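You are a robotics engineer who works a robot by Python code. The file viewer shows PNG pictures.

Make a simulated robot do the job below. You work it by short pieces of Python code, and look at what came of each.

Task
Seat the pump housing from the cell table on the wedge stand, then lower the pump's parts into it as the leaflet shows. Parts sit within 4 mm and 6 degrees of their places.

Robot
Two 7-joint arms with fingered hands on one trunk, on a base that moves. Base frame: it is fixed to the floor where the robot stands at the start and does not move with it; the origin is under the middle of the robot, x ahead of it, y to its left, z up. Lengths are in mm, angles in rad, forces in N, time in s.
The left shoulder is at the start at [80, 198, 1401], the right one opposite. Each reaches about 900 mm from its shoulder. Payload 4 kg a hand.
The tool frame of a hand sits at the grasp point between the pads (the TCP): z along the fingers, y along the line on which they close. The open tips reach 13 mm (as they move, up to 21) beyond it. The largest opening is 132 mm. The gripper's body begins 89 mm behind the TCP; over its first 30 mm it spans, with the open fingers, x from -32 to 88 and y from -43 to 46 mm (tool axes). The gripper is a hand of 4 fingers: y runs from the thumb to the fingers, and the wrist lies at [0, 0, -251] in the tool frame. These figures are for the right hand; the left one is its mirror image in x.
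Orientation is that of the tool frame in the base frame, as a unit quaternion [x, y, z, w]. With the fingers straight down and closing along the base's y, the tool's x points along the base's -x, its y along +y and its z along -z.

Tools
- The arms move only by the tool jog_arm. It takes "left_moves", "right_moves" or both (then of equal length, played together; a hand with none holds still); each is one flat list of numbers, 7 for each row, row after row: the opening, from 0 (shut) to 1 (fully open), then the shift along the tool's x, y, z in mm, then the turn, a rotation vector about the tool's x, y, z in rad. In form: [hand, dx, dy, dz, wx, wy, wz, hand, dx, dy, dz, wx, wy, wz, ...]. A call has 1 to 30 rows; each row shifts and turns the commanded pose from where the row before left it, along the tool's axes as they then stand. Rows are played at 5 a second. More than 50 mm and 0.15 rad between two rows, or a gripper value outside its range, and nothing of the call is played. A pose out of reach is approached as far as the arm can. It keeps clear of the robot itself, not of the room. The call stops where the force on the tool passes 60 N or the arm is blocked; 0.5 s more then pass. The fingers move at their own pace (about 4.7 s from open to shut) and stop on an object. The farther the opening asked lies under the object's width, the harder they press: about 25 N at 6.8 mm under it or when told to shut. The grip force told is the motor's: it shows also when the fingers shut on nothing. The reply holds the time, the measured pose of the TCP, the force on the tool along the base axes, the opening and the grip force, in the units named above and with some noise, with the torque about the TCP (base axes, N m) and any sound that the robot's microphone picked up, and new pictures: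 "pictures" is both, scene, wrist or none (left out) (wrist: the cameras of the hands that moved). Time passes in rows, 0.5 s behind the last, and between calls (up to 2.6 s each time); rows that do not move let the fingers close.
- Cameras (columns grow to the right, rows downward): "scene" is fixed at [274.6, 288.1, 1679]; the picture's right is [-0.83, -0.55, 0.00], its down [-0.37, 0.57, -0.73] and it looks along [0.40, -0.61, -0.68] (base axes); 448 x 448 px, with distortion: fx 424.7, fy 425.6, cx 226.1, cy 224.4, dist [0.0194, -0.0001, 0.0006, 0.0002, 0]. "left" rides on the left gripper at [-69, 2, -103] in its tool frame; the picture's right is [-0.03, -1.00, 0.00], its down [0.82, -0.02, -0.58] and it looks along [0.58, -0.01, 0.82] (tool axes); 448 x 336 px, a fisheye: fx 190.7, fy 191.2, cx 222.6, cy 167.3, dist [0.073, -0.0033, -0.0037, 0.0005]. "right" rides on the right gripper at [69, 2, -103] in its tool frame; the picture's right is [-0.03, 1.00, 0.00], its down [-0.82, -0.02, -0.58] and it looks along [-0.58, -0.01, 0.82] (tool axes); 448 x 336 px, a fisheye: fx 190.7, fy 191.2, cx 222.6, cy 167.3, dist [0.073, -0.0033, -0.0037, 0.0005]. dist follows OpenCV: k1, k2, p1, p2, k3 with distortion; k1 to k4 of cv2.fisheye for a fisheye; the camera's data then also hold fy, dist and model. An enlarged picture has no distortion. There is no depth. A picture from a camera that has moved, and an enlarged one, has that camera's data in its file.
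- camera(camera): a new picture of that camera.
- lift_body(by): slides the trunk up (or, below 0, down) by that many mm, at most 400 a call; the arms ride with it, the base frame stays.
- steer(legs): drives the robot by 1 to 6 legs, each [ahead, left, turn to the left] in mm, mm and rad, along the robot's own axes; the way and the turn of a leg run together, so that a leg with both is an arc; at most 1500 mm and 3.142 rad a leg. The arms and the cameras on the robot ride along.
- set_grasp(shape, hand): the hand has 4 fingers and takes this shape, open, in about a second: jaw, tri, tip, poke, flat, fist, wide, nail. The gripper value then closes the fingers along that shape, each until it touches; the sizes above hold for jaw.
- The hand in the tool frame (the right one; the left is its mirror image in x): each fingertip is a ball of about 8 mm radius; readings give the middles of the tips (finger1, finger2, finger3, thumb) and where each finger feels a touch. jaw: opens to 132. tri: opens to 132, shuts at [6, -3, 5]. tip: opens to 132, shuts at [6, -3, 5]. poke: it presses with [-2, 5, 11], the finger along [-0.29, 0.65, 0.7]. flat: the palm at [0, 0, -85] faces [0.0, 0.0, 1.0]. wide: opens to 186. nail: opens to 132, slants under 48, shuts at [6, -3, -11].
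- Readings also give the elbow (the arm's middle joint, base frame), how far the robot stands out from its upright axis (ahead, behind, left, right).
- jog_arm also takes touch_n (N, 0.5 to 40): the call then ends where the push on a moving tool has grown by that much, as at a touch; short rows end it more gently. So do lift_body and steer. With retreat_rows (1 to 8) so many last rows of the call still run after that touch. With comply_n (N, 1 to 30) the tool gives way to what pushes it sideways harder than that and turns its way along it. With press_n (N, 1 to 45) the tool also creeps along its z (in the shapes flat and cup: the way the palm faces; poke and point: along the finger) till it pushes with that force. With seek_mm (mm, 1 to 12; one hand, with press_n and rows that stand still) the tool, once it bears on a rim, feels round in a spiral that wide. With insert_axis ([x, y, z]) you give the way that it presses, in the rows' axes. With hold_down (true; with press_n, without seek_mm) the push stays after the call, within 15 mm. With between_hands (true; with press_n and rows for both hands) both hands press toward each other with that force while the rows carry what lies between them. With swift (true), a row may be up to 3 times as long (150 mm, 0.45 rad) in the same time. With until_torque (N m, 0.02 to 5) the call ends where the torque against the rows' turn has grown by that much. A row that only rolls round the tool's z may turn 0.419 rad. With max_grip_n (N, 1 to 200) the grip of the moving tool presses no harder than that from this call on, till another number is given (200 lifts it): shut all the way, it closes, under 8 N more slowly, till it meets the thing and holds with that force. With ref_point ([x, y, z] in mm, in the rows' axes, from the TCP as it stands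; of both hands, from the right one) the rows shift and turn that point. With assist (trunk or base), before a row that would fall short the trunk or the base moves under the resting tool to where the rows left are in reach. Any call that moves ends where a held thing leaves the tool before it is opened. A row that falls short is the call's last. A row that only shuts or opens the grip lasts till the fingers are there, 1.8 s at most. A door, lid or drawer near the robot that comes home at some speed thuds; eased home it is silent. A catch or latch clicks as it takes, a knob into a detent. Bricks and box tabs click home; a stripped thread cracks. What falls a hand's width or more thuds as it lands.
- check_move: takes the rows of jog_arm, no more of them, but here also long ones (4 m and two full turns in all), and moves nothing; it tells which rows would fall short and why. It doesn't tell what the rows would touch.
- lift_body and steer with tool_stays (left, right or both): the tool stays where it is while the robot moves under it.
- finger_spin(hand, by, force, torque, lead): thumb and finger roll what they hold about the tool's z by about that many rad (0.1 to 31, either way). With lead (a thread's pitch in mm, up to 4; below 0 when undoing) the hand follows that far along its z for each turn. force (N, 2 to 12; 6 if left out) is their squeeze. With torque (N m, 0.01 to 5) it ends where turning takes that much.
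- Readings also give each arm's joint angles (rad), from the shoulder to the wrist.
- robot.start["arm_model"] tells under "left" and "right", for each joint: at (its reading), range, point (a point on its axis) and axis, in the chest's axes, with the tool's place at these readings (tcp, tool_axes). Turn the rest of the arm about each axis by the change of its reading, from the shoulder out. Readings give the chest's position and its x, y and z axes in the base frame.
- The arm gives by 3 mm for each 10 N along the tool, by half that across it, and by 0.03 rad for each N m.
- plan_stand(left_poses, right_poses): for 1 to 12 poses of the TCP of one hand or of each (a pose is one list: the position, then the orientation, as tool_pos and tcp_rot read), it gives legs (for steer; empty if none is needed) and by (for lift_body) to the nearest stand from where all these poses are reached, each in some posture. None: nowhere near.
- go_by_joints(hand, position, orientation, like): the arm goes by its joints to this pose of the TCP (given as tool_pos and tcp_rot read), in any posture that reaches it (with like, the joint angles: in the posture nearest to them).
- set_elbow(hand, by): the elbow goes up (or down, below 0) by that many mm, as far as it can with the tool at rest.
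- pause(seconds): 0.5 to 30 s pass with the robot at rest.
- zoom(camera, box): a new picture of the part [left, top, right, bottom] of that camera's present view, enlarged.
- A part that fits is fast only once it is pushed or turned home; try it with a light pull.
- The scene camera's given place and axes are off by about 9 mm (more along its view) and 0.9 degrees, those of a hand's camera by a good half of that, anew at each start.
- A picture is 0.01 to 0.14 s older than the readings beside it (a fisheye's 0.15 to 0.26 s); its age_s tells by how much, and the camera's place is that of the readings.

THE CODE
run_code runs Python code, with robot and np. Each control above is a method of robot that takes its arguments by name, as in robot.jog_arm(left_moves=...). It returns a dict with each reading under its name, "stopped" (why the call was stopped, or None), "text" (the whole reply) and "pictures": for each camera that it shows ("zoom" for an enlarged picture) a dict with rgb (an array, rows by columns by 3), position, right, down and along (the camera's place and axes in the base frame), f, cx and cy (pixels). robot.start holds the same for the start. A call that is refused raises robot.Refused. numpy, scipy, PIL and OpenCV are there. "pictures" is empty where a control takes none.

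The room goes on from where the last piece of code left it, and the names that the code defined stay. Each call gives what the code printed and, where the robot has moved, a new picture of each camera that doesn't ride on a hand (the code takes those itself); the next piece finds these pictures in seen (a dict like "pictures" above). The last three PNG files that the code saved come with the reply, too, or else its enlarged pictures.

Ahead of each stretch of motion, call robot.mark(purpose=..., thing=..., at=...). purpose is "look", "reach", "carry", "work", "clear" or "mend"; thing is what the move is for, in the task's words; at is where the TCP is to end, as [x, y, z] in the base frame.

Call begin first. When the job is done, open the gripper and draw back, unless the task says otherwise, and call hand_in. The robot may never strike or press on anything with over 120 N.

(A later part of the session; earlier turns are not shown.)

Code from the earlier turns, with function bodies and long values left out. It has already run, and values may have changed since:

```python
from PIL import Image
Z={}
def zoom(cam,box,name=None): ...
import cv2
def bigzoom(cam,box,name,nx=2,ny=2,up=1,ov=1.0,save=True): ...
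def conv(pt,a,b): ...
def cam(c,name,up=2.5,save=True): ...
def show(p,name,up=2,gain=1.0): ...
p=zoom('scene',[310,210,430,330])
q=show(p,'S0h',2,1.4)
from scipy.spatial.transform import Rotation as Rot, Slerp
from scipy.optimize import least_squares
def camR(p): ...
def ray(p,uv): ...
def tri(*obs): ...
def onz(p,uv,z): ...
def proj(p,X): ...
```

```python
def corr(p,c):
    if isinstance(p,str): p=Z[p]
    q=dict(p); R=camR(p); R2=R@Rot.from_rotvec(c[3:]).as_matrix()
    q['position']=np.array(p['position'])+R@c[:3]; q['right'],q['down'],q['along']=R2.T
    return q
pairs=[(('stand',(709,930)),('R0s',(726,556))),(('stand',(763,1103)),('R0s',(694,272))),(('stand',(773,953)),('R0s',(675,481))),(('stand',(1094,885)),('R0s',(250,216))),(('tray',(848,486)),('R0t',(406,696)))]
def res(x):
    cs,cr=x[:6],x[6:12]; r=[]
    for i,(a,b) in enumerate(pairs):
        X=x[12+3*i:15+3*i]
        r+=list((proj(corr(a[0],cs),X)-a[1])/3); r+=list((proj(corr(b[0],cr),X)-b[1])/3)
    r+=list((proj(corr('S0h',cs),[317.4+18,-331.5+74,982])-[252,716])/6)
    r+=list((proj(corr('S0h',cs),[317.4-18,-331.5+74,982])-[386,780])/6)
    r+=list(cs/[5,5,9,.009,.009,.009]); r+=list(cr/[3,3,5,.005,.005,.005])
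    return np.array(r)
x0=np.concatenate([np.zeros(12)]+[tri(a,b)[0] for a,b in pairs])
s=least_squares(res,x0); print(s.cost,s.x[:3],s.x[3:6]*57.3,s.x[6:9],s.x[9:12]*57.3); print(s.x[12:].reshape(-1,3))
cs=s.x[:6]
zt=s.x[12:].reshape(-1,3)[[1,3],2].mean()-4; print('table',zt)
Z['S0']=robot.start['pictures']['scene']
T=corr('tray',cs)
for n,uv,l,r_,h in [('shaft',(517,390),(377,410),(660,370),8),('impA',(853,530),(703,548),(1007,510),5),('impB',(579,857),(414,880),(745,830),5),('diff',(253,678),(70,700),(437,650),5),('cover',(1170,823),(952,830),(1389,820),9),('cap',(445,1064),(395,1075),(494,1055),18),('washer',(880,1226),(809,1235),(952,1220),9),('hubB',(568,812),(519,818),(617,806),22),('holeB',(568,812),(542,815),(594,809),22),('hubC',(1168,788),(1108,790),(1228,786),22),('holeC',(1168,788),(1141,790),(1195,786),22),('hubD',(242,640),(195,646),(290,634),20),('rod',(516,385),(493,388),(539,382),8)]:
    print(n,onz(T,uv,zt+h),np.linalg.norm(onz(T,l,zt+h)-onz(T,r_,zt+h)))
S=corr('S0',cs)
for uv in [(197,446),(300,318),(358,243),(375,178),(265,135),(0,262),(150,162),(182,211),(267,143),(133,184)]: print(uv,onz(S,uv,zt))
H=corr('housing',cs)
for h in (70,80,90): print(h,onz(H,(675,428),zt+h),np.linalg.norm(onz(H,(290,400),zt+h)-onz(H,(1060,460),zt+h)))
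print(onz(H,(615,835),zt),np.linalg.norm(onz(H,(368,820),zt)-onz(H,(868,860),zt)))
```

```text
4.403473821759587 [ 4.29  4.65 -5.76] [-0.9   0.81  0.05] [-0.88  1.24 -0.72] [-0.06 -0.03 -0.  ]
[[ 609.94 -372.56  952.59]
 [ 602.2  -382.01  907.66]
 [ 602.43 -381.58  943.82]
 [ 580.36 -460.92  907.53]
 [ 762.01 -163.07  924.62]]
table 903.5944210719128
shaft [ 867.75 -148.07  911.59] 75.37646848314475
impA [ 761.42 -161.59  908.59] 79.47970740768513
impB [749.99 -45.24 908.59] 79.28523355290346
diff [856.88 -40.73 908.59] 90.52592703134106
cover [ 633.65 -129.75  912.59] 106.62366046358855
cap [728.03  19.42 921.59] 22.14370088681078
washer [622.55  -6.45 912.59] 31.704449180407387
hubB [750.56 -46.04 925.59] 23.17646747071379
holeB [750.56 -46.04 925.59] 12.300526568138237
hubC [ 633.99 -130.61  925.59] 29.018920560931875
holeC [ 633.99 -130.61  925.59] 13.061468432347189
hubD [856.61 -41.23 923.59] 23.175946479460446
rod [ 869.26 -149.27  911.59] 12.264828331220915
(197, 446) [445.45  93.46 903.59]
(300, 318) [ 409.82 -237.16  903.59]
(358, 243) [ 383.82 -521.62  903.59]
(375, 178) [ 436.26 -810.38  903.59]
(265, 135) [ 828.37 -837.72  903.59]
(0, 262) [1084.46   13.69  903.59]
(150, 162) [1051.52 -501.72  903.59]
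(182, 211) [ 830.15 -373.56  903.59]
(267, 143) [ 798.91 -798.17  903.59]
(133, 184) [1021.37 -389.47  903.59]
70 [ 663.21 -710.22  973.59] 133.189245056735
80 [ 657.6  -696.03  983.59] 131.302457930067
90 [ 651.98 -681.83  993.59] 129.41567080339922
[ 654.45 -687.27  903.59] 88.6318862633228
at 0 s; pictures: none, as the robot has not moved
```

```python
def fray(p,uv):
    if isinstance(p,str): p=Z[p]
    K=np.array([[p['f'],0,p['cx']],[0,p['fy'],p['cy']],[0,0,1]])
    xd=(uv[0]-p['cx'])/p['f']; yd=(uv[1]-p['cy'])/p['fy']; td=np.hypot(xd,yd); k=p['dist']; t=td
    for _ in range(30): t=td/(1+k[0]*t**2+k[1]*t**4+k[2]*t**6+k[3]*t**8)*.5+t*.5
    d=np.array([np.sin(t)*xd/td,np.sin(t)*yd/td,np.cos(t)])
    return np.array(p['position'],float),camR(p)@d
def ftri(*rays):
    A=np.zeros((3,3));b=np.zeros(3)
    for o,d in rays: M=np.eye(3)-np.outer(d,d); A+=M;b+=M@o
    x=np.linalg.solve(A,b); return x,[np.linalg.norm(np.cross(x-o,d)).round(1) for o,d in rays]
u=lambda a,b:(a/2.5,b/2.5)
e,_=ftri(fray('L0',u(503,258)),fray('R0',u(822,70))); print('estop',e,_)
def fz(p,uv,z):
    o,d=fray(p,uv); return o+d*(z-o[2])/d[2]
for uv in [(570,210),(450,280),(696,280),(470,228),(680,232),(505,211),(645,213)]: print(uv,fz('L0',u(*uv),e[2]-20))
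print('front low',fz('L0',u(570,193),60),fz('L0',u(570,193),150))
print('handle',ftri(fray('L0',u(900,160)),fray('R0',u(650,280))))
for uv in [(330,205),(600,212),(850,245)]: print(fz('R0',u(*uv),80))
for uv in [(420,72),(680,95),(950,183)]: print(fz('L0',u(*uv),80))
def Rdown(yaw_deg):
    return Rot.from_euler('z',yaw_deg,degrees=True)*Rot.from_quat([0,1,0,0])
def pose(p,R): return list(map(float,p))+list(map(float,R.as_quat()))
tl=Rot.from_rotvec(np.radians(13)*np.array([-0.2,-0.98,0]))
r=robot.plan_stand(left_poses=[pose([868,-148,975],Rdown(0)),pose([857,-41,925],Rdown(0)),pose([622,-6,915],Rdown(0)),pose([660,-440,1100],tl*Rdown(0))],right_poses=[pose([655,-690,980],Rdown(75)),pose([660,-440,1070],tl*Rdown(55))])
print(r['text'])
```

```text
estop [138.19 124.   244.42] [np.float64(2.4), np.float64(2.4)]
(570, 210) [221.49   6.5  224.42]
(450, 280) [ 86.9  229.88 224.42]
(696, 280) [ 101.57 -240.56  224.42]
(470, 228) [186.91 186.05 224.42]
(680, 232) [ 192.33 -196.22  224.42]
(505, 211) [217.76 121.79 224.42]
(645, 213) [ 222.68 -127.77  224.42]
front low [226.66   2.52  60.  ] [240.48   5.29 150.  ]
handle (array([ 384.47, -254.62,  707.78]), [np.float64(3.9), np.float64(3.9)])
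[ 390.81 -822.45   80.  ]
[ 445.82 -243.73   80.  ]
[491.33 346.49  80.  ]
[475.74 299.74  80.  ]
[ 440.9  -203.72   80.  ]
[ 373.49 -898.73   80.  ]
legs: None
by: None
at 0 s; pictures: scene
```

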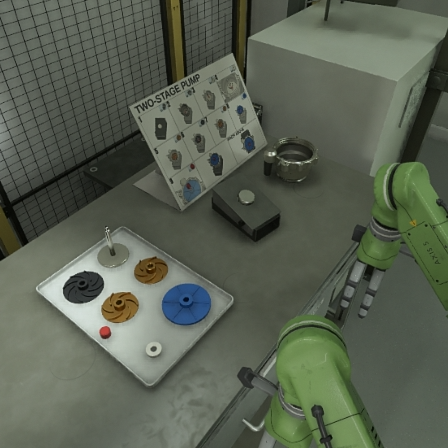

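```python
AM=robot.start['arm_model']
def fk(side,q,allp=False):
    m=AM[side]; R=np.eye(3); t=np.zeros(3); pts=[];axs=[]
    for i in range(7):
        a=np.array(m['axis'][i]); a/=np.linalg.norm(a); p=np.array(m['point'][i])
        pts.append(R@p+t); axs.append(R@a)
        th=q[i]-m['at'][i]; Kx=np.array([[0,-a[2],a[1]],[a[2],0,-a[0]],[-a[1],a[0],0]])
        Ri=np.eye(3)+np.sin(th)*Kx+(1-np.cos(th))*Kx@Kx
        t=t+R@(p-Ri@p); R=R@Ri
    P=R@np.array(m['tcp'])+t; Rt=R@np.array(m['tool_axes']).T
    return (P,Rt,np.array(pts),np.array(axs)) if allp else (P,Rt)
def ik(side,P,R,q0,it=60,marg=0.03):
    rg=np.array(AM[side]['range']); q=np.array(q0,float)
    for _ in range(it):
        p,Rt,pts,axs=fk(side,q,True)
        e=np.concatenate([(P-p)/300,Rot.from_matrix(R@Rt.T).as_rotvec()])
        if np.linalg.norm(e)<1e-3: break
        J=np.vstack([np.cross(axs,p-pts).T/300,axs.T])
        w=np.ones(7)
        for k in range(3):
            Jw=J*w; dq=w*(Jw.T@np.linalg.solve(Jw@Jw.T+1e-3*np.eye(6),e))
            bad=((q<=rg[:,0]+marg+1e-6)&(dq<0))|((q>=rg[:,1]-marg-1e-6)&(dq>0))
            if not bad.any(): break
            w[bad]=0
        dq*=min(1,0.3/max(1e-9,np.abs(dq).max())); q=np.clip(q+dq,rg[:,0]+marg,rg[:,1]-marg)
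    return q,np.linalg.norm(e)
def tochest(P,R,base):
    Rb=Rot.from_euler('z',base[2]); return Rb.inv().apply(np.array(P,float)-[base[0],base[1],base[3]]),(Rb.inv()*R).as_matrix()
def test(side,base,poses,q0=None):
    q=np.array(AM[side]['at']) if q0 is None else np.array(q0)
    for n,P,R in poses:
        P1,R1=tochest(P,R,base); P0,R0=fk(side,q); sl=Slerp([0,1],Rot.from_matrix([R0,R1]))
        for t in np.linspace(0,1,8)[1:]:
            q,e=ik(side,P0+(P1-P0)*t,sl(t).as_matrix(),q)
        pts=fk(side,q,True)[2]
        print(side,n,round(e*300,1),q,'reach',np.linalg.norm(pts[5]-pts[1]).round(),'elbow z',(pts[3,2]+base[3]).round())
for base in [(150,-380,-0.1,1401),(150,-380,-0.1,1330),(140,-360,-0.35,1330)]:
    print(base)
    test('left',base,[('shaft',[868,-148,975],Rdown(0)),('diff',[857,-41,920],Rdown(0)),('washer',[622,-6,912],Rdown(0)),('over',[650,-440,1100],tl*Rdown(0)),('in',[680,-440,1000],tl*Rdown(0))])
    test('right',base,[('housing',[655,-690,975],Rdown(75)),('over',[650,-440,1100],tl*Rdown(55))])
for nm,kw in [('shaft',dict(left_poses=[pose([868,-148,975],Rdown(0))])),('L',dict(left_poses=[pose([868,-148,975],Rdown(0)),pose([857,-41,925],Rdown(0)),pose([622,-6,915],Rdown(0)),pose([660,-440,1100],tl*Rdown(0))])),('R',dict(right_poses=[pose([655,-690,980],Rdown(75)),pose([660,-440,1070],tl*Rdown(55))])),('Rall',dict(right_poses=[pose([868,-148,975],Rdown(0)),pose([857,-41,925],Rdown(0)),pose([622,-6,915],Rdown(0)),pose([660,-440,1100],tl*Rdown(0))]))]:
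    print(nm,robot.plan_stand(**kw)['text'])
```

```text
(150, -380, -0.1, 1401)
left shaft 0.1 [ 0.17  1.17 -0.    0.26  2.62  1.72 -2.17] reach 645.0 elbow z 1305.0
left diff 26.0 [ 0.34  1.25 -0.23  0.29  2.7   1.54 -2.26] reach 647.0 elbow z 1292.0
left washer 121.7 [ 0.56  1.38 -0.42  0.06  2.7   1.52 -2.47] reach 634.0 elbow z 1302.0
left over 162.4 [-0.5   1.75 -0.42  0.06  2.46  1.85 -1.53] reach 634.0 elbow z 1425.0
left in 128.5 [-0.47  1.57 -0.42  0.06  2.61  1.51 -1.4 ] reach 634.0 elbow z 1364.0
right housing 0.0 [ 0.13  0.01  0.93  0.96  2.21  2.43 -0.91] reach 491.0 elbow z 1163.0
right over 0.0 [-0.48 -0.08  1.17  1.14  1.81  2.75 -0.28] reach 419.0 elbow z 1188.0
(150, -380, -0.1, 1330)
left shaft 0.2 [ 0.17  1.01  0.35  0.27  2.47  2.01 -2.31] reach 629.0 elbow z 1242.0
left diff 0.3 [ 0.34  1.25 -0.08  0.28  2.61  1.74 -2.35] reach 646.0 elbow z 1245.0
left washer 0.0 [ 0.56 -0.37  1.61  0.48  2.4   2.13 -2.77] reach 449.0 elbow z 1153.0
left over 0.1 [-0.5  -0.07  1.55  0.77  1.84  2.76 -2.22] reach 420.0 elbow z 1183.0
left in 0.0 [-0.46  0.    1.09  1.03  2.11  2.45 -1.99] reach 453.0 elbow z 1116.0
right housing 0.0 [ 0.13 -0.04  1.25  0.76  2.07  2.62 -1.05] reach 470.0 elbow z 1138.0
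right over 0.1 [-0.48 -0.09  1.56  0.78  1.73  2.83 -0.35] reach 416.0 elbow z 1182.0
(140, -360, -0.35, 1330)
left shaft 0.0 [ 0.44  0.71  0.69  0.34  2.38  2.17 -2.42] reach 597.0 elbow z 1210.0
left diff 0.0 [ 0.62  0.79  0.48  0.33  2.5   1.96 -2.48] reach 617.0 elbow z 1197.0
left washer 0.0 [ 0.87 -0.46  1.47  0.81  2.3   2.31 -2.94] reach 426.0 elbow z 1121.0
left over 5.6 [-0.28 -0.25  1.63  0.89  1.77  2.83 -2.27] reach 387.0 elbow z 1171.0
left in 0.0 [-0.24 -0.13  1.12  1.17  2.02  2.56 -2.06] reach 420.0 elbow z 1102.0
right housing 0.0 [-0.12  0.31  0.95  0.66  2.16  2.49 -0.94] reach 532.0 elbow z 1154.0
right over 0.0 [-0.66  0.23  1.22  0.8   1.78  2.8  -0.38] reach 471.0 elbow z 1182.0
shaft legs: [[150.0, 0.0, 0.0], [0.0, 0.0, -1.047]]
by: -100.0
L legs: [[150.0, 0.0, 0.0], [0.0, 0.0, -1.571]]
by: -100.0
R legs: [[75.0, -375.0, 0.0]]
by: -100.0
Rall legs: [[150.0, 75.0, 0.0], [0.0, 0.0, 0.524]]
by: -100.0
at 0 s; pictures: scene
```

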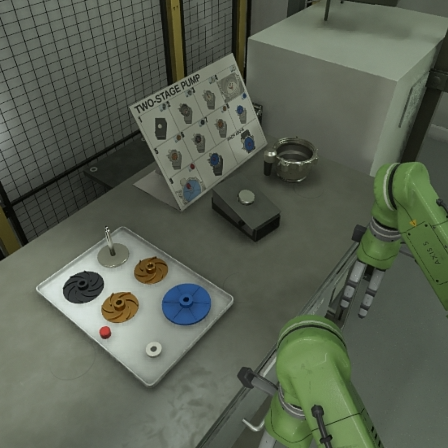

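```python
def bestik(side,base,P,R):
    P1,R1=tochest(P,R,base); rg=np.array(AM[side]['range']); best=None
    for q0 in ([0,0.3,0.9,0.7,2.1,2.4,-1.5],[0,0.9,0.3,0.4,2.4,2.0,-1.5],[0,0.2,1.5,0.5,2.0,2.6,-1.5]):
        q,e=ik(side,P1,R1,q0,100)
        if best is None or e<best[1]-1e-3: best=(q,e)
    return best
LP=[('shaft',[868,-148,975],Rdown(30)),('diff',[857,-41,915],Rdown(30)),('washer',[622,-6,905],Rdown(30)),('over',[635,-435,1160],tl*Rdown(0)),('in',[680,-440,1000],tl*Rdown(0))]
RP=[('housing',[655,-690,975],Rdown(75)),('ho',[655,-690,1080],Rdown(75)),('over',[650,-440,1100],tl*Rdown(55))]
for base in [(150,-330,-0.3,1401),(150,-330,-0.3,1370),(150,-300,-0.4,1385),(145,-280,-0.5,1401)]:
    print(base)
    for side,PP in (('left',LP),('right',RP)):
        for n,P,R in PP:
            q,e=bestik(side,base,P,R); pts=fk(side,q,True)[2]
            print('  ',side,n,round(e*300,1),q,np.linalg.norm(pts[5]-pts[1]).round())
p=zoom('scene',[298,60,448,260]); q=show(p,'S0c',2,1.4)
p=zoom('right',[0,70,130,230]); q=show(p,'R0c',2,1.2)
```

```text
(150, -330, -0.3, 1401)
   left shaft 0.0 [ 0.33  0.7   0.46  0.47  2.47  2.01 -1.74] 610.0
   left diff 0.0 [ 0.51  0.82  0.25  0.38  2.6   1.75 -1.8 ] 631.0
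   left washer 0.1 [ 0.74 -0.42  1.11  1.05  2.39  2.16 -2.24] 446.0
   left over 0.0 [-0.42 -0.24  1.62  0.86  1.78  2.8  -2.15] 393.0
   left in 0.0 [-0.36 -0.12  1.04  1.04  2.27  2.19 -1.71] 459.0
   right housing 0.0 [-0.    0.29  0.69  0.88  2.26  2.36 -0.91] 539.0
   right ho 0.1 [-0.    0.29  1.02  0.71  1.98  2.72 -1.2 ] 515.0
   right over 0.0 [-0.56  0.1   0.97  1.18  1.83  2.76 -0.4 ] 446.0
(150, -330, -0.3, 1370)
   left shaft 0.2 [ 0.33  0.68  0.56  0.47  2.41  2.12 -1.8 ] 601.0
   left diff 0.2 [ 0.51  0.75  0.39  0.42  2.54  1.88 -1.86] 620.0
   left washer 0.1 [ 0.74 -0.46  1.22  1.03  2.33  2.26 -2.3 ] 430.0
   left over 16.6 [-0.42 -0.18  1.63  0.83  1.74  2.83 -2.19] 397.0
   left in 0.0 [-0.36 -0.12  1.13  1.01  2.21  2.29 -1.78] 449.0
   right housing 0.0 [-0.    0.28  0.78  0.85  2.18  2.47 -0.99] 530.0
   right ho 0.0 [-0.    0.31  1.13  0.61  1.9   2.81 -1.28] 511.0
   right over 0.0 [-0.56  0.08  1.14  1.04  1.76  2.83 -0.46] 443.0
(150, -300, -0.4, 1385)
   left shaft 0.0 [ 0.4   0.58  0.62  0.53  2.4   2.13 -1.78] 590.0
   left diff 0.2 [ 0.59  0.61  0.48  0.49  2.52  1.92 -1.86] 608.0
   left washer 0.0 [ 0.82 -0.53  1.19  1.11  2.35  2.22 -2.25] 420.0
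   left over 9.2 [-0.38 -0.21  1.63  0.85  1.73  2.83 -2.14] 394.0
   left in 0.2 [-0.31 -0.13  1.09  1.04  2.22  2.26 -1.71] 451.0
   right housing 0.0 [-0.06  0.44  0.61  0.79  2.29  2.32 -0.93] 562.0
   right ho 0.1 [-0.06  0.46  0.91  0.63  2.02  2.67 -1.2 ] 542.0
   right over 0.0 [-0.58  0.17  0.96  1.12  1.83  2.78 -0.47] 458.0
(145, -280, -0.5, 1401)
   left shaft 0.0 [ 0.49  0.52  0.63  0.56  2.41  2.12 -1.77] 585.0
   left diff 0.0 [ 0.69  0.56  0.49  0.51  2.53  1.89 -1.84] 605.0
   left washer 0.1 [ 0.92 -0.56  1.15  1.15  2.38  2.17 -2.22] 420.0
   left over 1.5 [-0.3  -0.26  1.63  0.88  1.73  2.83 -2.12] 389.0
   left in 0.1 [-0.23 -0.15  1.05  1.07  2.24  2.21 -1.66] 452.0
   right housing 0.0 [-0.14  0.64  0.4   0.69  2.4   2.15 -0.84] 597.0
   right ho 0.0 [-0.14  0.64  0.67  0.62  2.16  2.5  -1.08] 575.0
   right over 0.0 [-0.63  0.28  0.8   1.13  1.96  2.64 -0.4 ] 482.0
at 0 s; pictures: S0c.png, R0c.png
```

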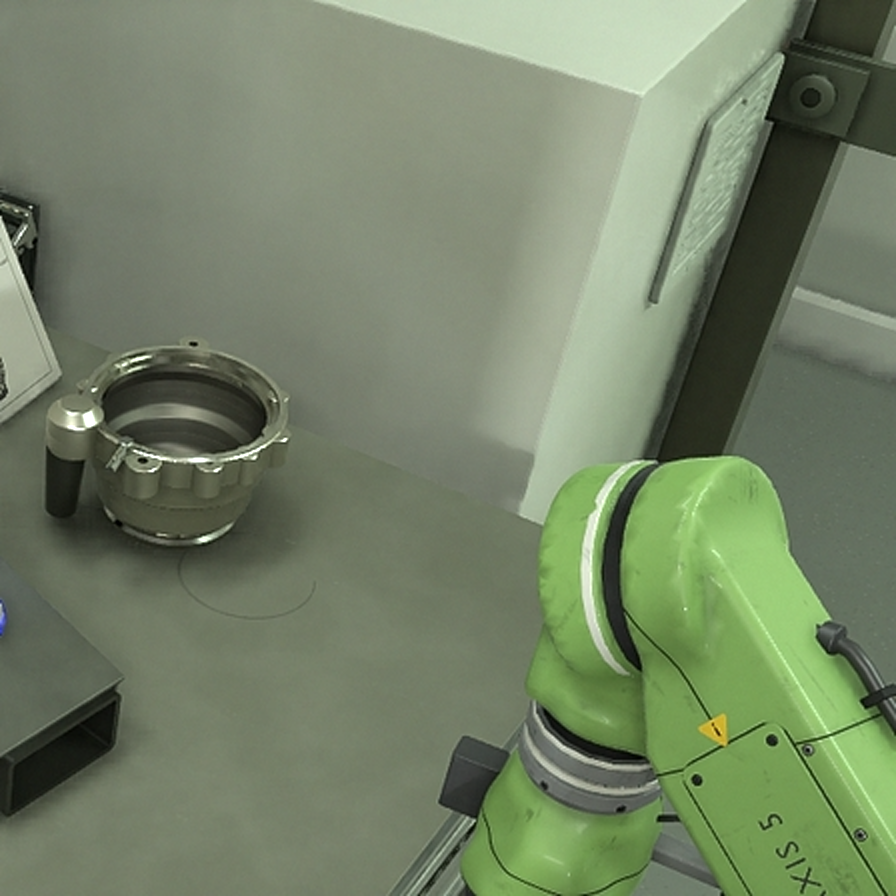

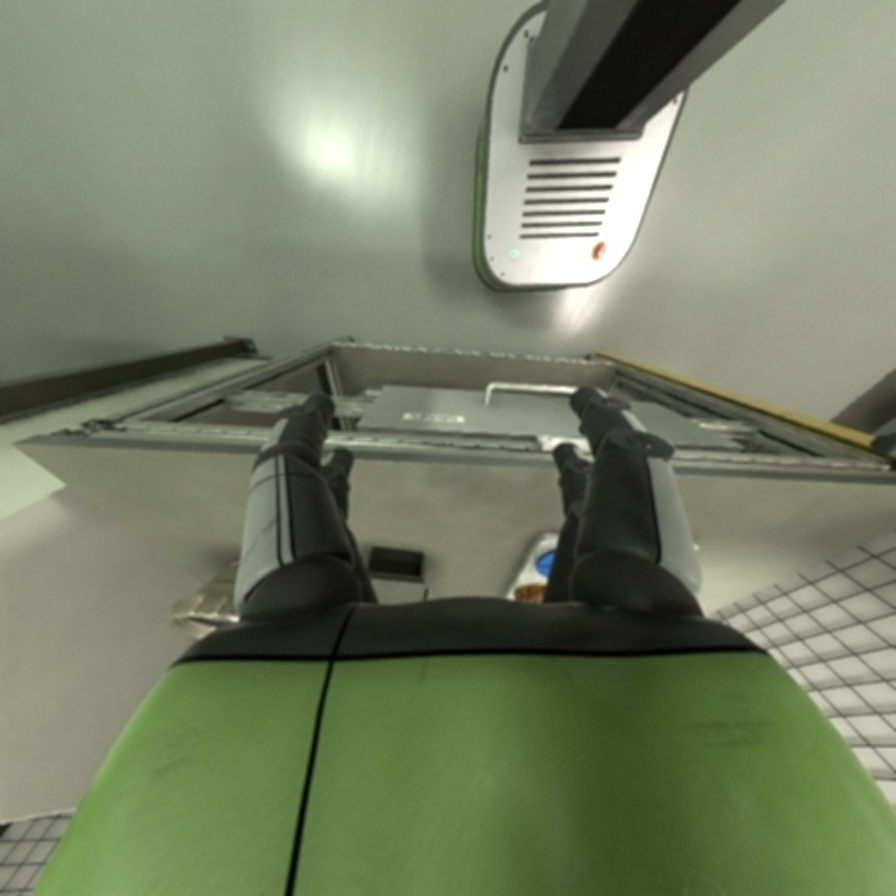

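```python
th=-0.45; s_=np.sin(th/2)/(th/2)
ab=Rot.from_euler('z',-th/2).apply([132,-275,0])[:2]/s_
robot.mark(purpose='reach',thing='pump housing',at=[272,-710,986])
r=robot.steer(legs=[[float(ab[0]),float(ab[1]),th]]); print(r['text']); ST=r
p=cam('left','L1',2); p=cam('right','R1',2)
```

```text
t: 2.7
left_tool_pos: [431.1, -384.8, 986.1]
left_tcp_rot: [0.218, 0.976, 0.001, -0.001]
left_contact_force: [0.4, -0.2, -0.3]
left_wrist_torque: [0.07, 0.0, 0.0]
left_gripper_width: 131.9
left_grip_force: 0.1
left_shape: jaw
left_fingertips: [[-18.2, 73.4, 5.2], [18.1, 73.7, 5.2], [18.3, -74.1, 5.0], [-18.1, -74.4, 5.1]]
left_joint angles: [-0.611, -0.846, 1.375, 1.41, 2.142, 2.522, -1.962]
left_elbow: [281.8, -123.2, 1163.1]
right_tool_pos: [280.1, -713.6, 986.2]
right_tcp_rot: [0.217, 0.976, 0.001, -0.001]
right_contact_force: [-0.7, -0.4, 1.0]
right_wrist_torque: [-0.02, 0.01, 0.01]
right_gripper_width: 131.8
right_grip_force: 0.0
right_shape: jaw
right_fingertips: [[17.7, 73.6, 4.7], [-18.1, 74.1, 4.5], [-17.2, -73.8, 4.7], [17.5, -73.3, 4.5]]
right_joint angles: [0.511, -0.719, 1.093, 1.672, 1.901, 2.803, -0.183]
right_elbow: [110.8, -478.7, 1129.6]
trunk travel left (down, up): [-810.0, 30.0]
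robot x, y, heading: [131.7, -278.6, -0.437]
stands out: [412.0, 275.0, 349.0, 415.0]
chest position: [132.8, -280.7, 1400.2]
chest axes: [[0.9057, -0.424, -0.0013], [0.424, 0.9057, 0.0015], [0.0005, -0.0019, 1.0]]
at 3 s; pictures: scene, L1.png, R1.png
```

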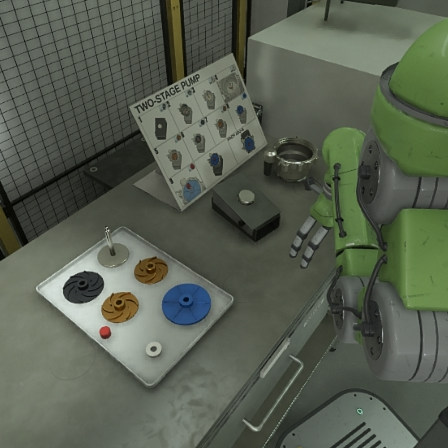

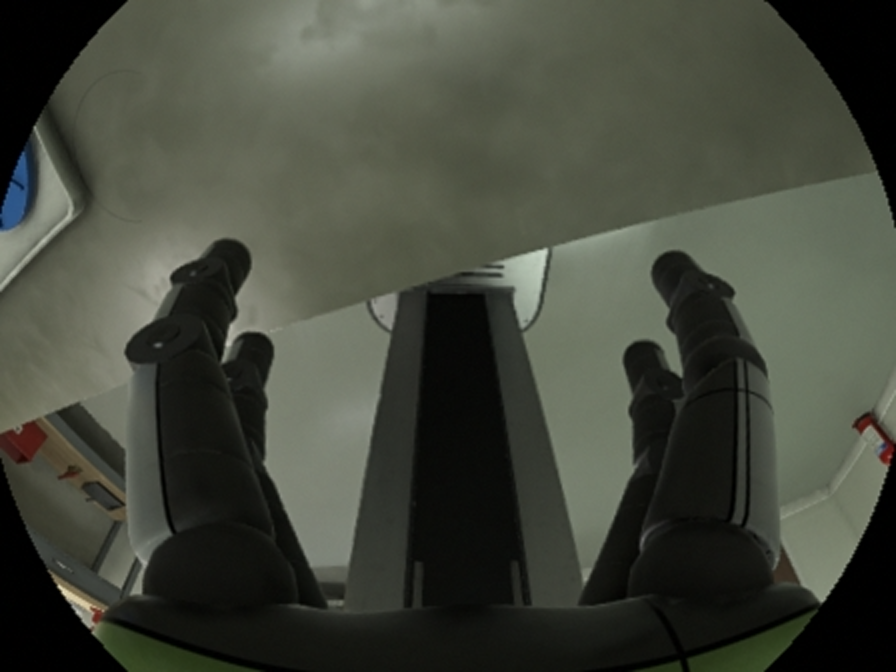

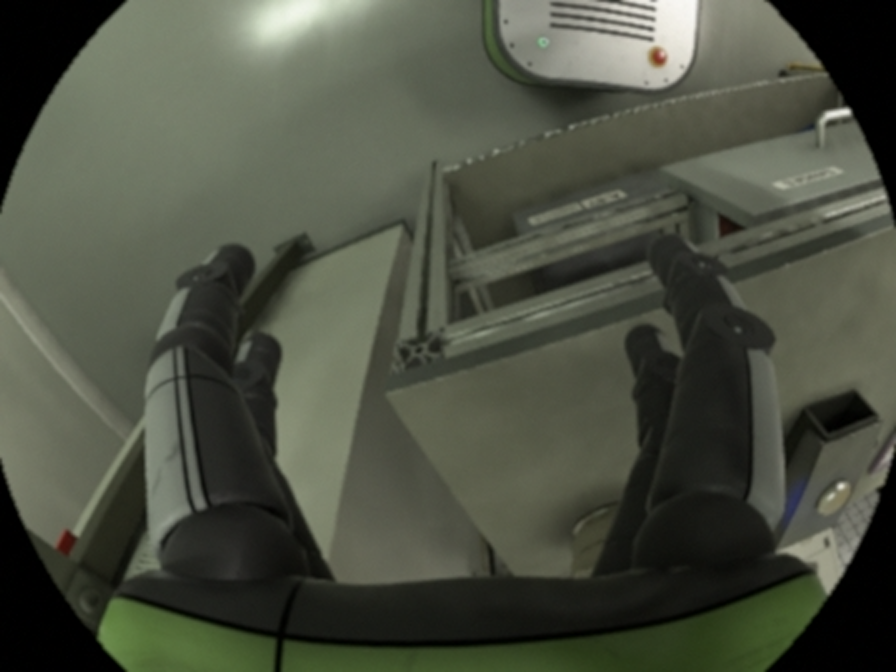

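```python
def mount(side,r,p):
    Rt=Rot.from_quat(r[side+'_tcp_rot']).as_matrix()
    return Rt.T@(np.array(p['position'])-r[side+'_tool_pos']), Rt.T@camR(p)
with np.printoptions(precision=4):
    for side,r_,n in [('left',robot.start,'L0'),('left',ST,'L1'),('right',robot.start,'R0'),('right',ST,'R1')]:
        print(side,*mount(side,r_,Z[n]))
    for i in range(3):
        r=robot.camera(camera='right'); print(r.keys(), r['pictures']['right']['position'], r['pictures']['right']['along'])
print(r['text']); print(ST['left_tcp_rot'])
p=zoom('right',[385,190,445,270]); q=show(p,'R1s',2,1.5); print(q['f'],q['cx'],q['cy'],q['along'])
p=zoom('scene',[275,205,345,275]); q=show(p,'S1h',2,1.4)
```

```text
left [ -68.5937    3.2372 -104.8   ] [[-0.0275  0.8152  0.5785]
 [-0.9996 -0.0226 -0.0157]
 [ 0.0003 -0.5787  0.8155]]
left [ -70.2616    2.483  -105.2644] [[-0.0265  0.8158  0.5777]
 [-0.9996 -0.0226 -0.014 ]
 [ 0.0017 -0.5779  0.8161]]
right [  69.     2.5 -105.1] [[-0.0245 -0.8151 -0.5788]
 [ 0.9997 -0.0199 -0.0143]
 [ 0.0001 -0.579   0.8154]]
right [  69.4278    1.2479 -104.1328] [[-0.0264 -0.8164 -0.5769]
 [ 0.9997 -0.0217 -0.0151]
 [-0.0001 -0.5771  0.8167]]
dict_keys(['stopped', 'text', 'taken', 'pictures']) [ 217.9 -683.3 1090.5] [ 0.5149 -0.2562 -0.8181]
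dict_keys(['stopped', 'text', 'taken', 'pictures']) [ 217.9 -683.3 1090.5] [ 0.5149 -0.2562 -0.8181]
dict_keys(['stopped', 'text', 'taken', 'pictures']) [ 217.9 -683.3 1090.5] [ 0.5149 -0.2562 -0.8181]
taken
[0.218, 0.976, 0.001, -0.001]
448.8 -66.3 -66.3 [ 0.51 -0.26 -0.82]
at 3 s; pictures: R1s.png, S1h.png
```

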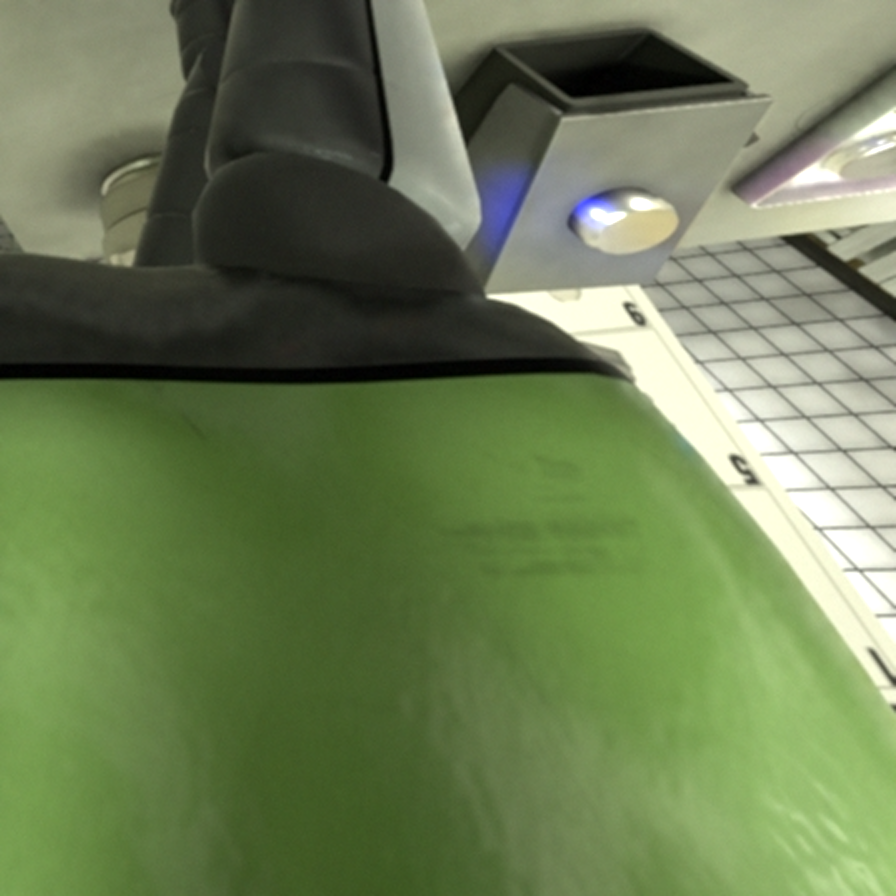

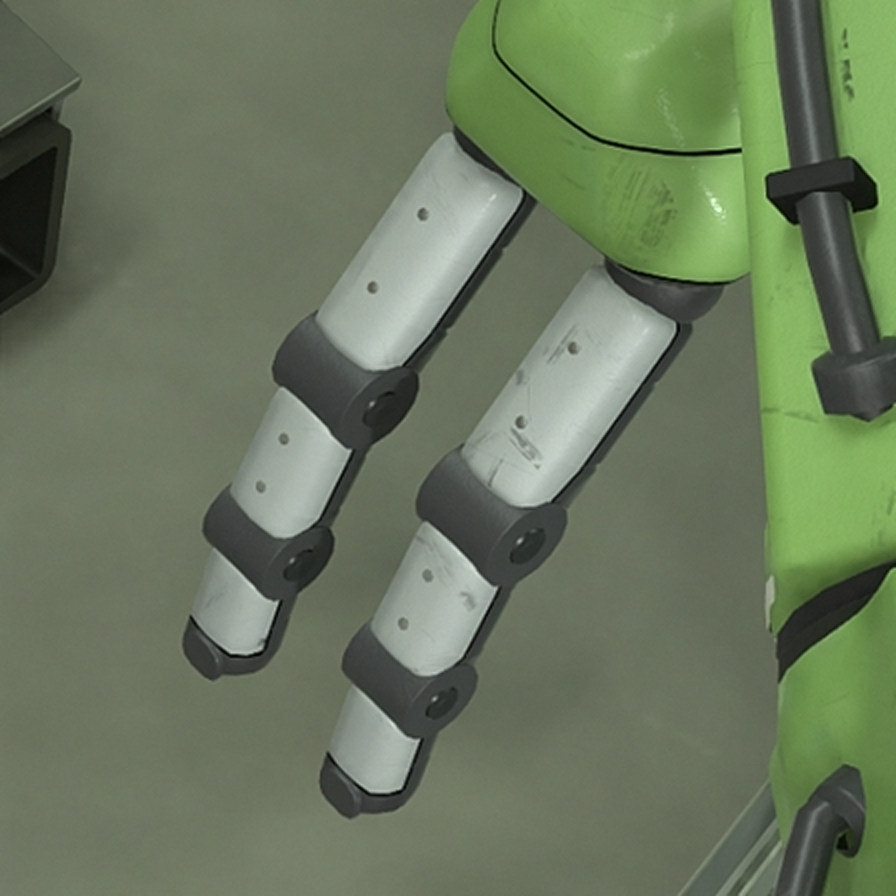

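```python
from scipy.interpolate import PchipInterpolator, CubicSpline
LOG=[]
def upd(r):
    global ST
    ST=r; LOG.append({k:v for k,v in r.items() if k!='pictures'}); return r
def cur(side): return np.array(ST[side+'_tool_pos'],float),Rot.from_quat(ST[side+'_tcp_rot'])
def brief(r,side):
    print('t',r['t'],'stopped',r['stopped'])
    for k in r:
        if k.startswith(side) or k.startswith('trunk') or k=='chest position' or not(k.startswith('left') or k.startswith('right') or k in('pictures','text','stopped','t','stands out','chest axes','robot x, y, heading')): print('  ',k,r[k])
def path(start,wps,n=None,step=42,rstep=0.13,ease=True):
    P=np.array([start[0]]+[w[0] for w in wps],float); Rs=Rot.concatenate([start[1]]+[w[1] for w in wps])
    seg=[max(np.linalg.norm(P[i+1]-P[i])/step,(Rs[i+1]*Rs[i].inv()).magnitude()/rstep,1e-3) for i in range(len(wps))]
    s=np.concatenate([[0],np.cumsum(seg)]); f=PchipInterpolator(s,P); sl=Slerp(s,Rs)
    m=n or int(np.ceil(s[-1]+(1 if ease and s[-1]>2 else 0)))
    while True:
        w=np.ones(m)
        if ease and m>3: w[0]=w[-1]=0.5
        t=np.minimum(np.cumsum(w)/w.sum()*s[-1],s[-1]); out=[(f(x),sl(x)) for x in t]
        pp=np.array([P[0]]+[o[0] for o in out])
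        if n or np.linalg.norm(np.diff(pp,axis=0),axis=1).max()<49.5: return out
        m+=1
def torows(start,poses,op):
    ops=np.full(len(poses),op) if np.isscalar(op) else np.interp(np.linspace(0,1,len(poses)),np.linspace(0,1,len(op)),op)
    p,R=start; rows=[]
    for (p1,R1),o in zip(poses,ops):
        rows+=[float(o)]+[float(x) for x in R.inv().apply(np.array(p1)-p)]+[float(x) for x in (R.inv()*R1).as_rotvec()]; p,R=np.array(p1),R1
    return rows
MS={'left':[],'right':[]}
def go(side,wps,op,step=42,rstep=0.13,hold=0,start=None,check=False,quiet=False,ease=True,**kw):
    st=start or cur(side); ps=path(st,wps,None,step,rstep,ease); rows=torows(st,ps,op)
    rows+=[rows[-7],0,0,0,0,0,0]*hold
    if check: print(len(rows)//7,robot.check_move(**{side+'_moves':rows})['text']); return
    r=upd(robot.jog_arm(**{side+'_moves':rows},**kw))
    if not quiet: brief(r,side)
    p=robot.camera(camera=side)['pictures'][side]; MS[side].append(mount(side,r,p))
    return r
for side,r_,n in [('left',robot.start,'L0'),('left',ST,'L1'),('right',robot.start,'R0'),('right',ST,'R1')]: MS[side].append(mount(side,r_,Z[n]))
upd(ST)
Lw=[([560,-20,1015],Rdown(10))]; Rw=[([400,-700,1050],Rdown(12)),([570,-692,1085],Rdown(58))]
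n=13
lr=torows(cur('left'),path(cur('left'),Lw,n),1.0); rr=torows(cur('right'),path(cur('right'),Rw,n),1.0)
print(robot.check_move(left_moves=lr,right_moves=rr)['text'])
```

```text
left hand would fall short: row 7, 8, 9, 10, 11, 12, 13 (row 7: the arm would meet the robot's body; short by 24.0 mm and 0.035 rad; no clear posture reaches the last pose from here; it does with the base 100.0 mm ahead and 0.0 to the left; it does with the tool turned by [-0.262, -0.052, 0.0] rad about the base axes; with assist the robot looks for a place from which the rows are in reach)
right hand would fall short: row 3 (row 3: the arm would meet the robot's body; short by 24.0 mm and 0.105 rad; another posture of the arm reaches the last pose; with assist the robot looks for a place from which the rows are in reach)
left fingertips at the last pose, as now bent (base frame): [[564.0, 59.0, 1011.0], [529.0, 53.0, 1011.0], [555.0, -93.0, 1011.0], [590.0, -87.0, 1011.0]]
right fingertips at the last pose, as now bent (base frame): [[497.0, -667.0, 1081.0], [516.0, -636.0, 1081.0], [641.0, -715.0, 1082.0], [622.0, -745.0, 1082.0]]
at 3 s; pictures: scene
```

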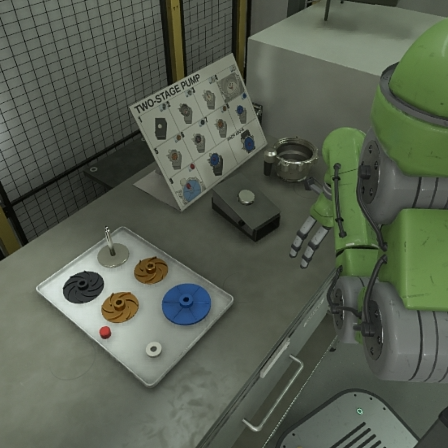

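```python
Lw=[([550,-310,995],Rdown(-14)),([620,-160,1005],Rdown(0)),([620,-10,1010],Rdown(15))]; Rw=[([420,-700,1025],Rdown(15)),([580,-692,1080],Rdown(58))]
n=13
lr=torows(cur('left'),path(cur('left'),Lw,n),1.0); rr=torows(cur('right'),path(cur('right'),Rw,n),1.0)
print(robot.check_move(left_moves=lr,right_moves=rr)['text'])
for p_,R_ in path(cur('right'),Rw,n): print(p_, p_+R_.apply([-18,-110,13]))
```

```text
every row is in reach
left fingertips at the last pose, as now bent (base frame): [[618.0, 69.0, 1006.0], [583.0, 60.0, 1006.0], [622.0, -83.0, 1006.0], [656.0, -74.0, 1006.0]]
right fingertips at the last pose, as now bent (base frame): [[506.0, -666.0, 1076.0], [525.0, -636.0, 1076.0], [651.0, -714.0, 1076.0], [632.0, -745.0, 1077.0]]
[ 291.83 -712.18  989.08] [ 268.04 -821.05  975.88]
[ 315.5  -709.46  995.14] [ 305.01 -820.41  981.96]
[ 339.44 -706.9  1001.56] [ 342.4  -818.3   988.42]
[ 363.64 -704.53 1008.33] [ 380.01 -814.77  995.23]
[ 388.1  -702.38 1015.42] [ 417.64 -809.85 1002.36]
[ 412.82 -700.49 1022.81] [ 455.11 -803.62 1009.8 ]
[ 437.81 -698.83 1030.53] [ 492.22 -796.11 1017.53]
[ 463.06 -697.27 1038.66] [ 528.8  -787.28 1025.66]
[ 488.58 -695.81 1047.2 ] [ 564.69 -777.25 1034.2 ]
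[ 514.37 -694.5  1056.13] [ 599.74 -766.17 1043.13]
[ 540.42 -693.35 1065.42] [ 633.81 -754.21 1052.42]
[ 566.74 -692.4  1075.06] [ 666.78 -741.55 1062.06]
[ 580. -692. 1080.] [ 682.82 -735.03 1067.  ]
at 3 s; pictures: scene
```

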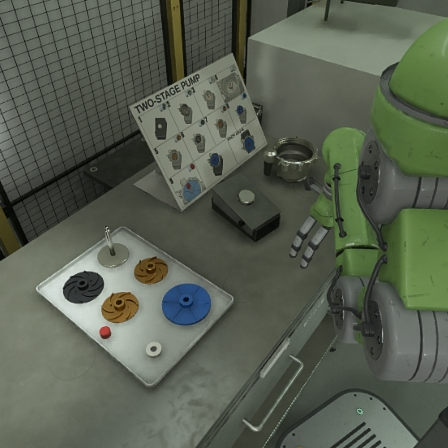

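```python
robot.mark(purpose='reach',thing='pump housing',at=[580,-692,1080])
r=upd(robot.jog_arm(left_moves=lr,right_moves=rr)); print(r['stopped'])
r=upd(robot.set_grasp(shape='wide',hand='right')); print(r['text'])
p=cam('left','L2',2); MS['left'].append(mount('left',r,p)); p=cam('right','R2',2); MS['right'].append(mount('right',r,p))
print(MS['right'][-1][0],MS['left'][-1][0])
```

```text
None
t: 7.9
left_tool_pos: [621.0, -7.2, 1010.0]
left_tcp_rot: [-0.13, 0.991, -0.002, -0.001]
left_contact_force: [-0.4, 0.2, 1.2]
left_wrist_torque: [-0.02, 0.01, -0.01]
left_gripper_width: 131.9
left_grip_force: 0.0
left_shape: jaw
left_fingertips: [[-18.2, 73.4, 5.2], [18.1, 73.7, 5.2], [18.3, -74.1, 5.0], [-18.1, -74.4, 5.1]]
left_joint angles: [0.805, -0.604, 1.475, 1.068, 2.143, 2.522, -2.676]
left_elbow: [341.5, -110.1, 1186.9]
right_tool_pos: [579.3, -689.7, 1080.3]
right_tcp_rot: [-0.484, 0.875, 0.0, 0.0]
right_contact_force: [0.6, 1.2, -0.2]
right_wrist_torque: [-0.02, -0.01, -0.06]
right_gripper_width: 185.5
right_grip_force: 0.1
right_shape: wide
right_fingertips: [[17.6, 101.0, -12.6], [-17.5, 102.8, -12.3], [-17.5, -102.5, -12.4], [17.9, -100.4, -14.3]]
right_joint angles: [-0.026, 0.195, 1.175, 0.62, 2.047, 2.637, -0.944]
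right_elbow: [307.9, -571.7, 1240.2]
trunk travel left (down, up): [-814.0, 26.0]
robot x, y, heading: [131.7, -278.4, -0.437]
stands out: [695.0, 275.0, 533.0, 279.0]
chest position: [135.5, -277.7, 1405.5]
chest axes: [[0.9057, -0.4239, -0.002], [0.4239, 0.9057, -0.0005], [0.0021, -0.0004, 1.0]]
[  69.77    2.27 -105.6 ] [ -68.46    0.74 -102.38]
at 8 s; pictures: scene, L2.png, R2.png
```

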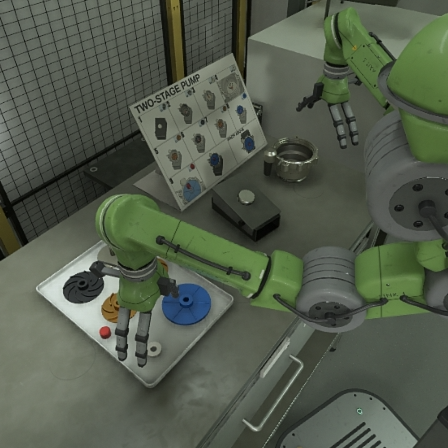

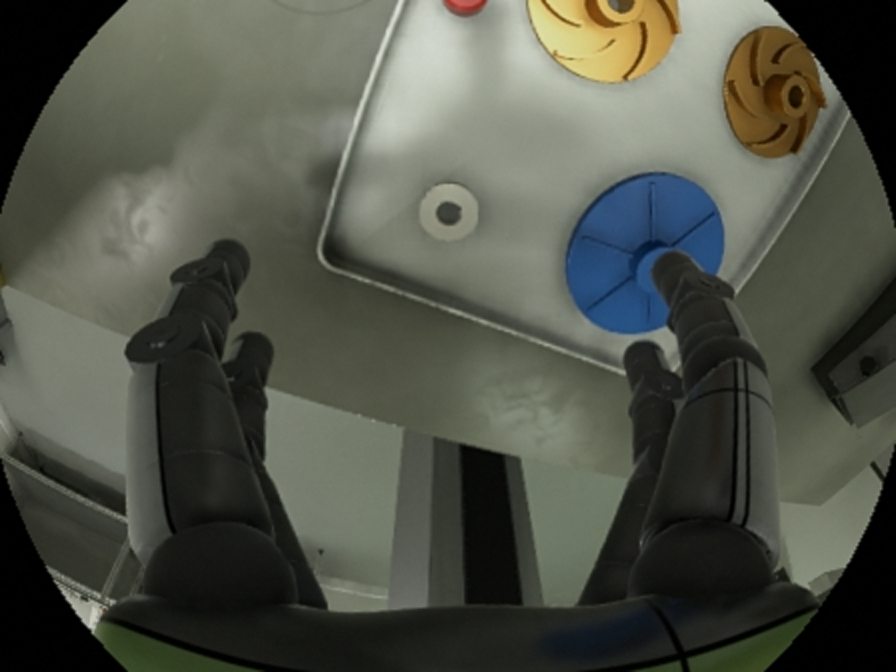

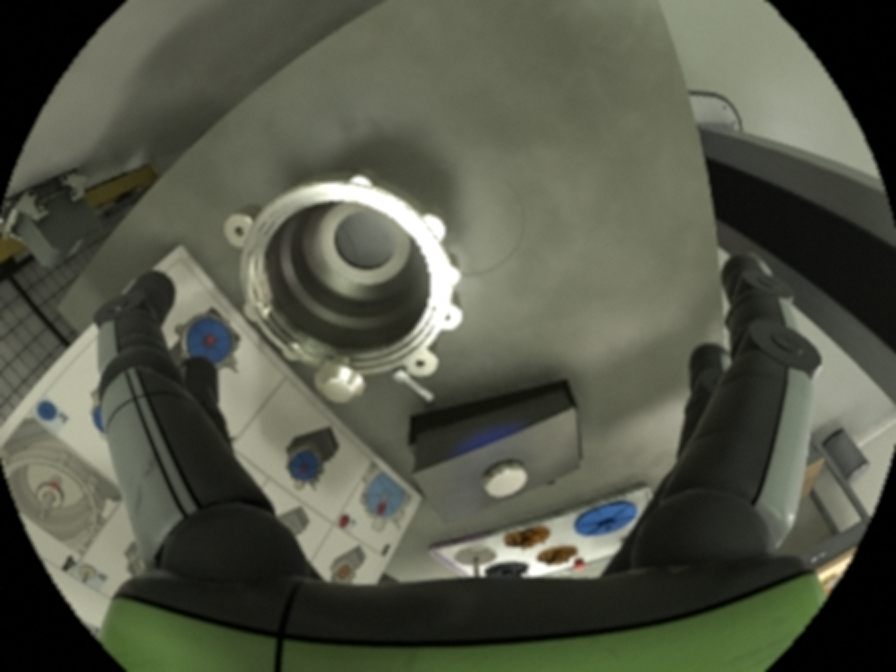

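```python
q=bigzoom('right',[106,80,236,210],'R2h',2,2,up=1.3)
q=bigzoom('right',[200,176,296,272],'R2s',2,2,up=1.3)
p=zoom('right',[80,146,130,196]); q=show(p,'R2a',2.5,1.2)
```

```text
at 8 s; pictures: R2h.png, R2s.png, R2a.png
```

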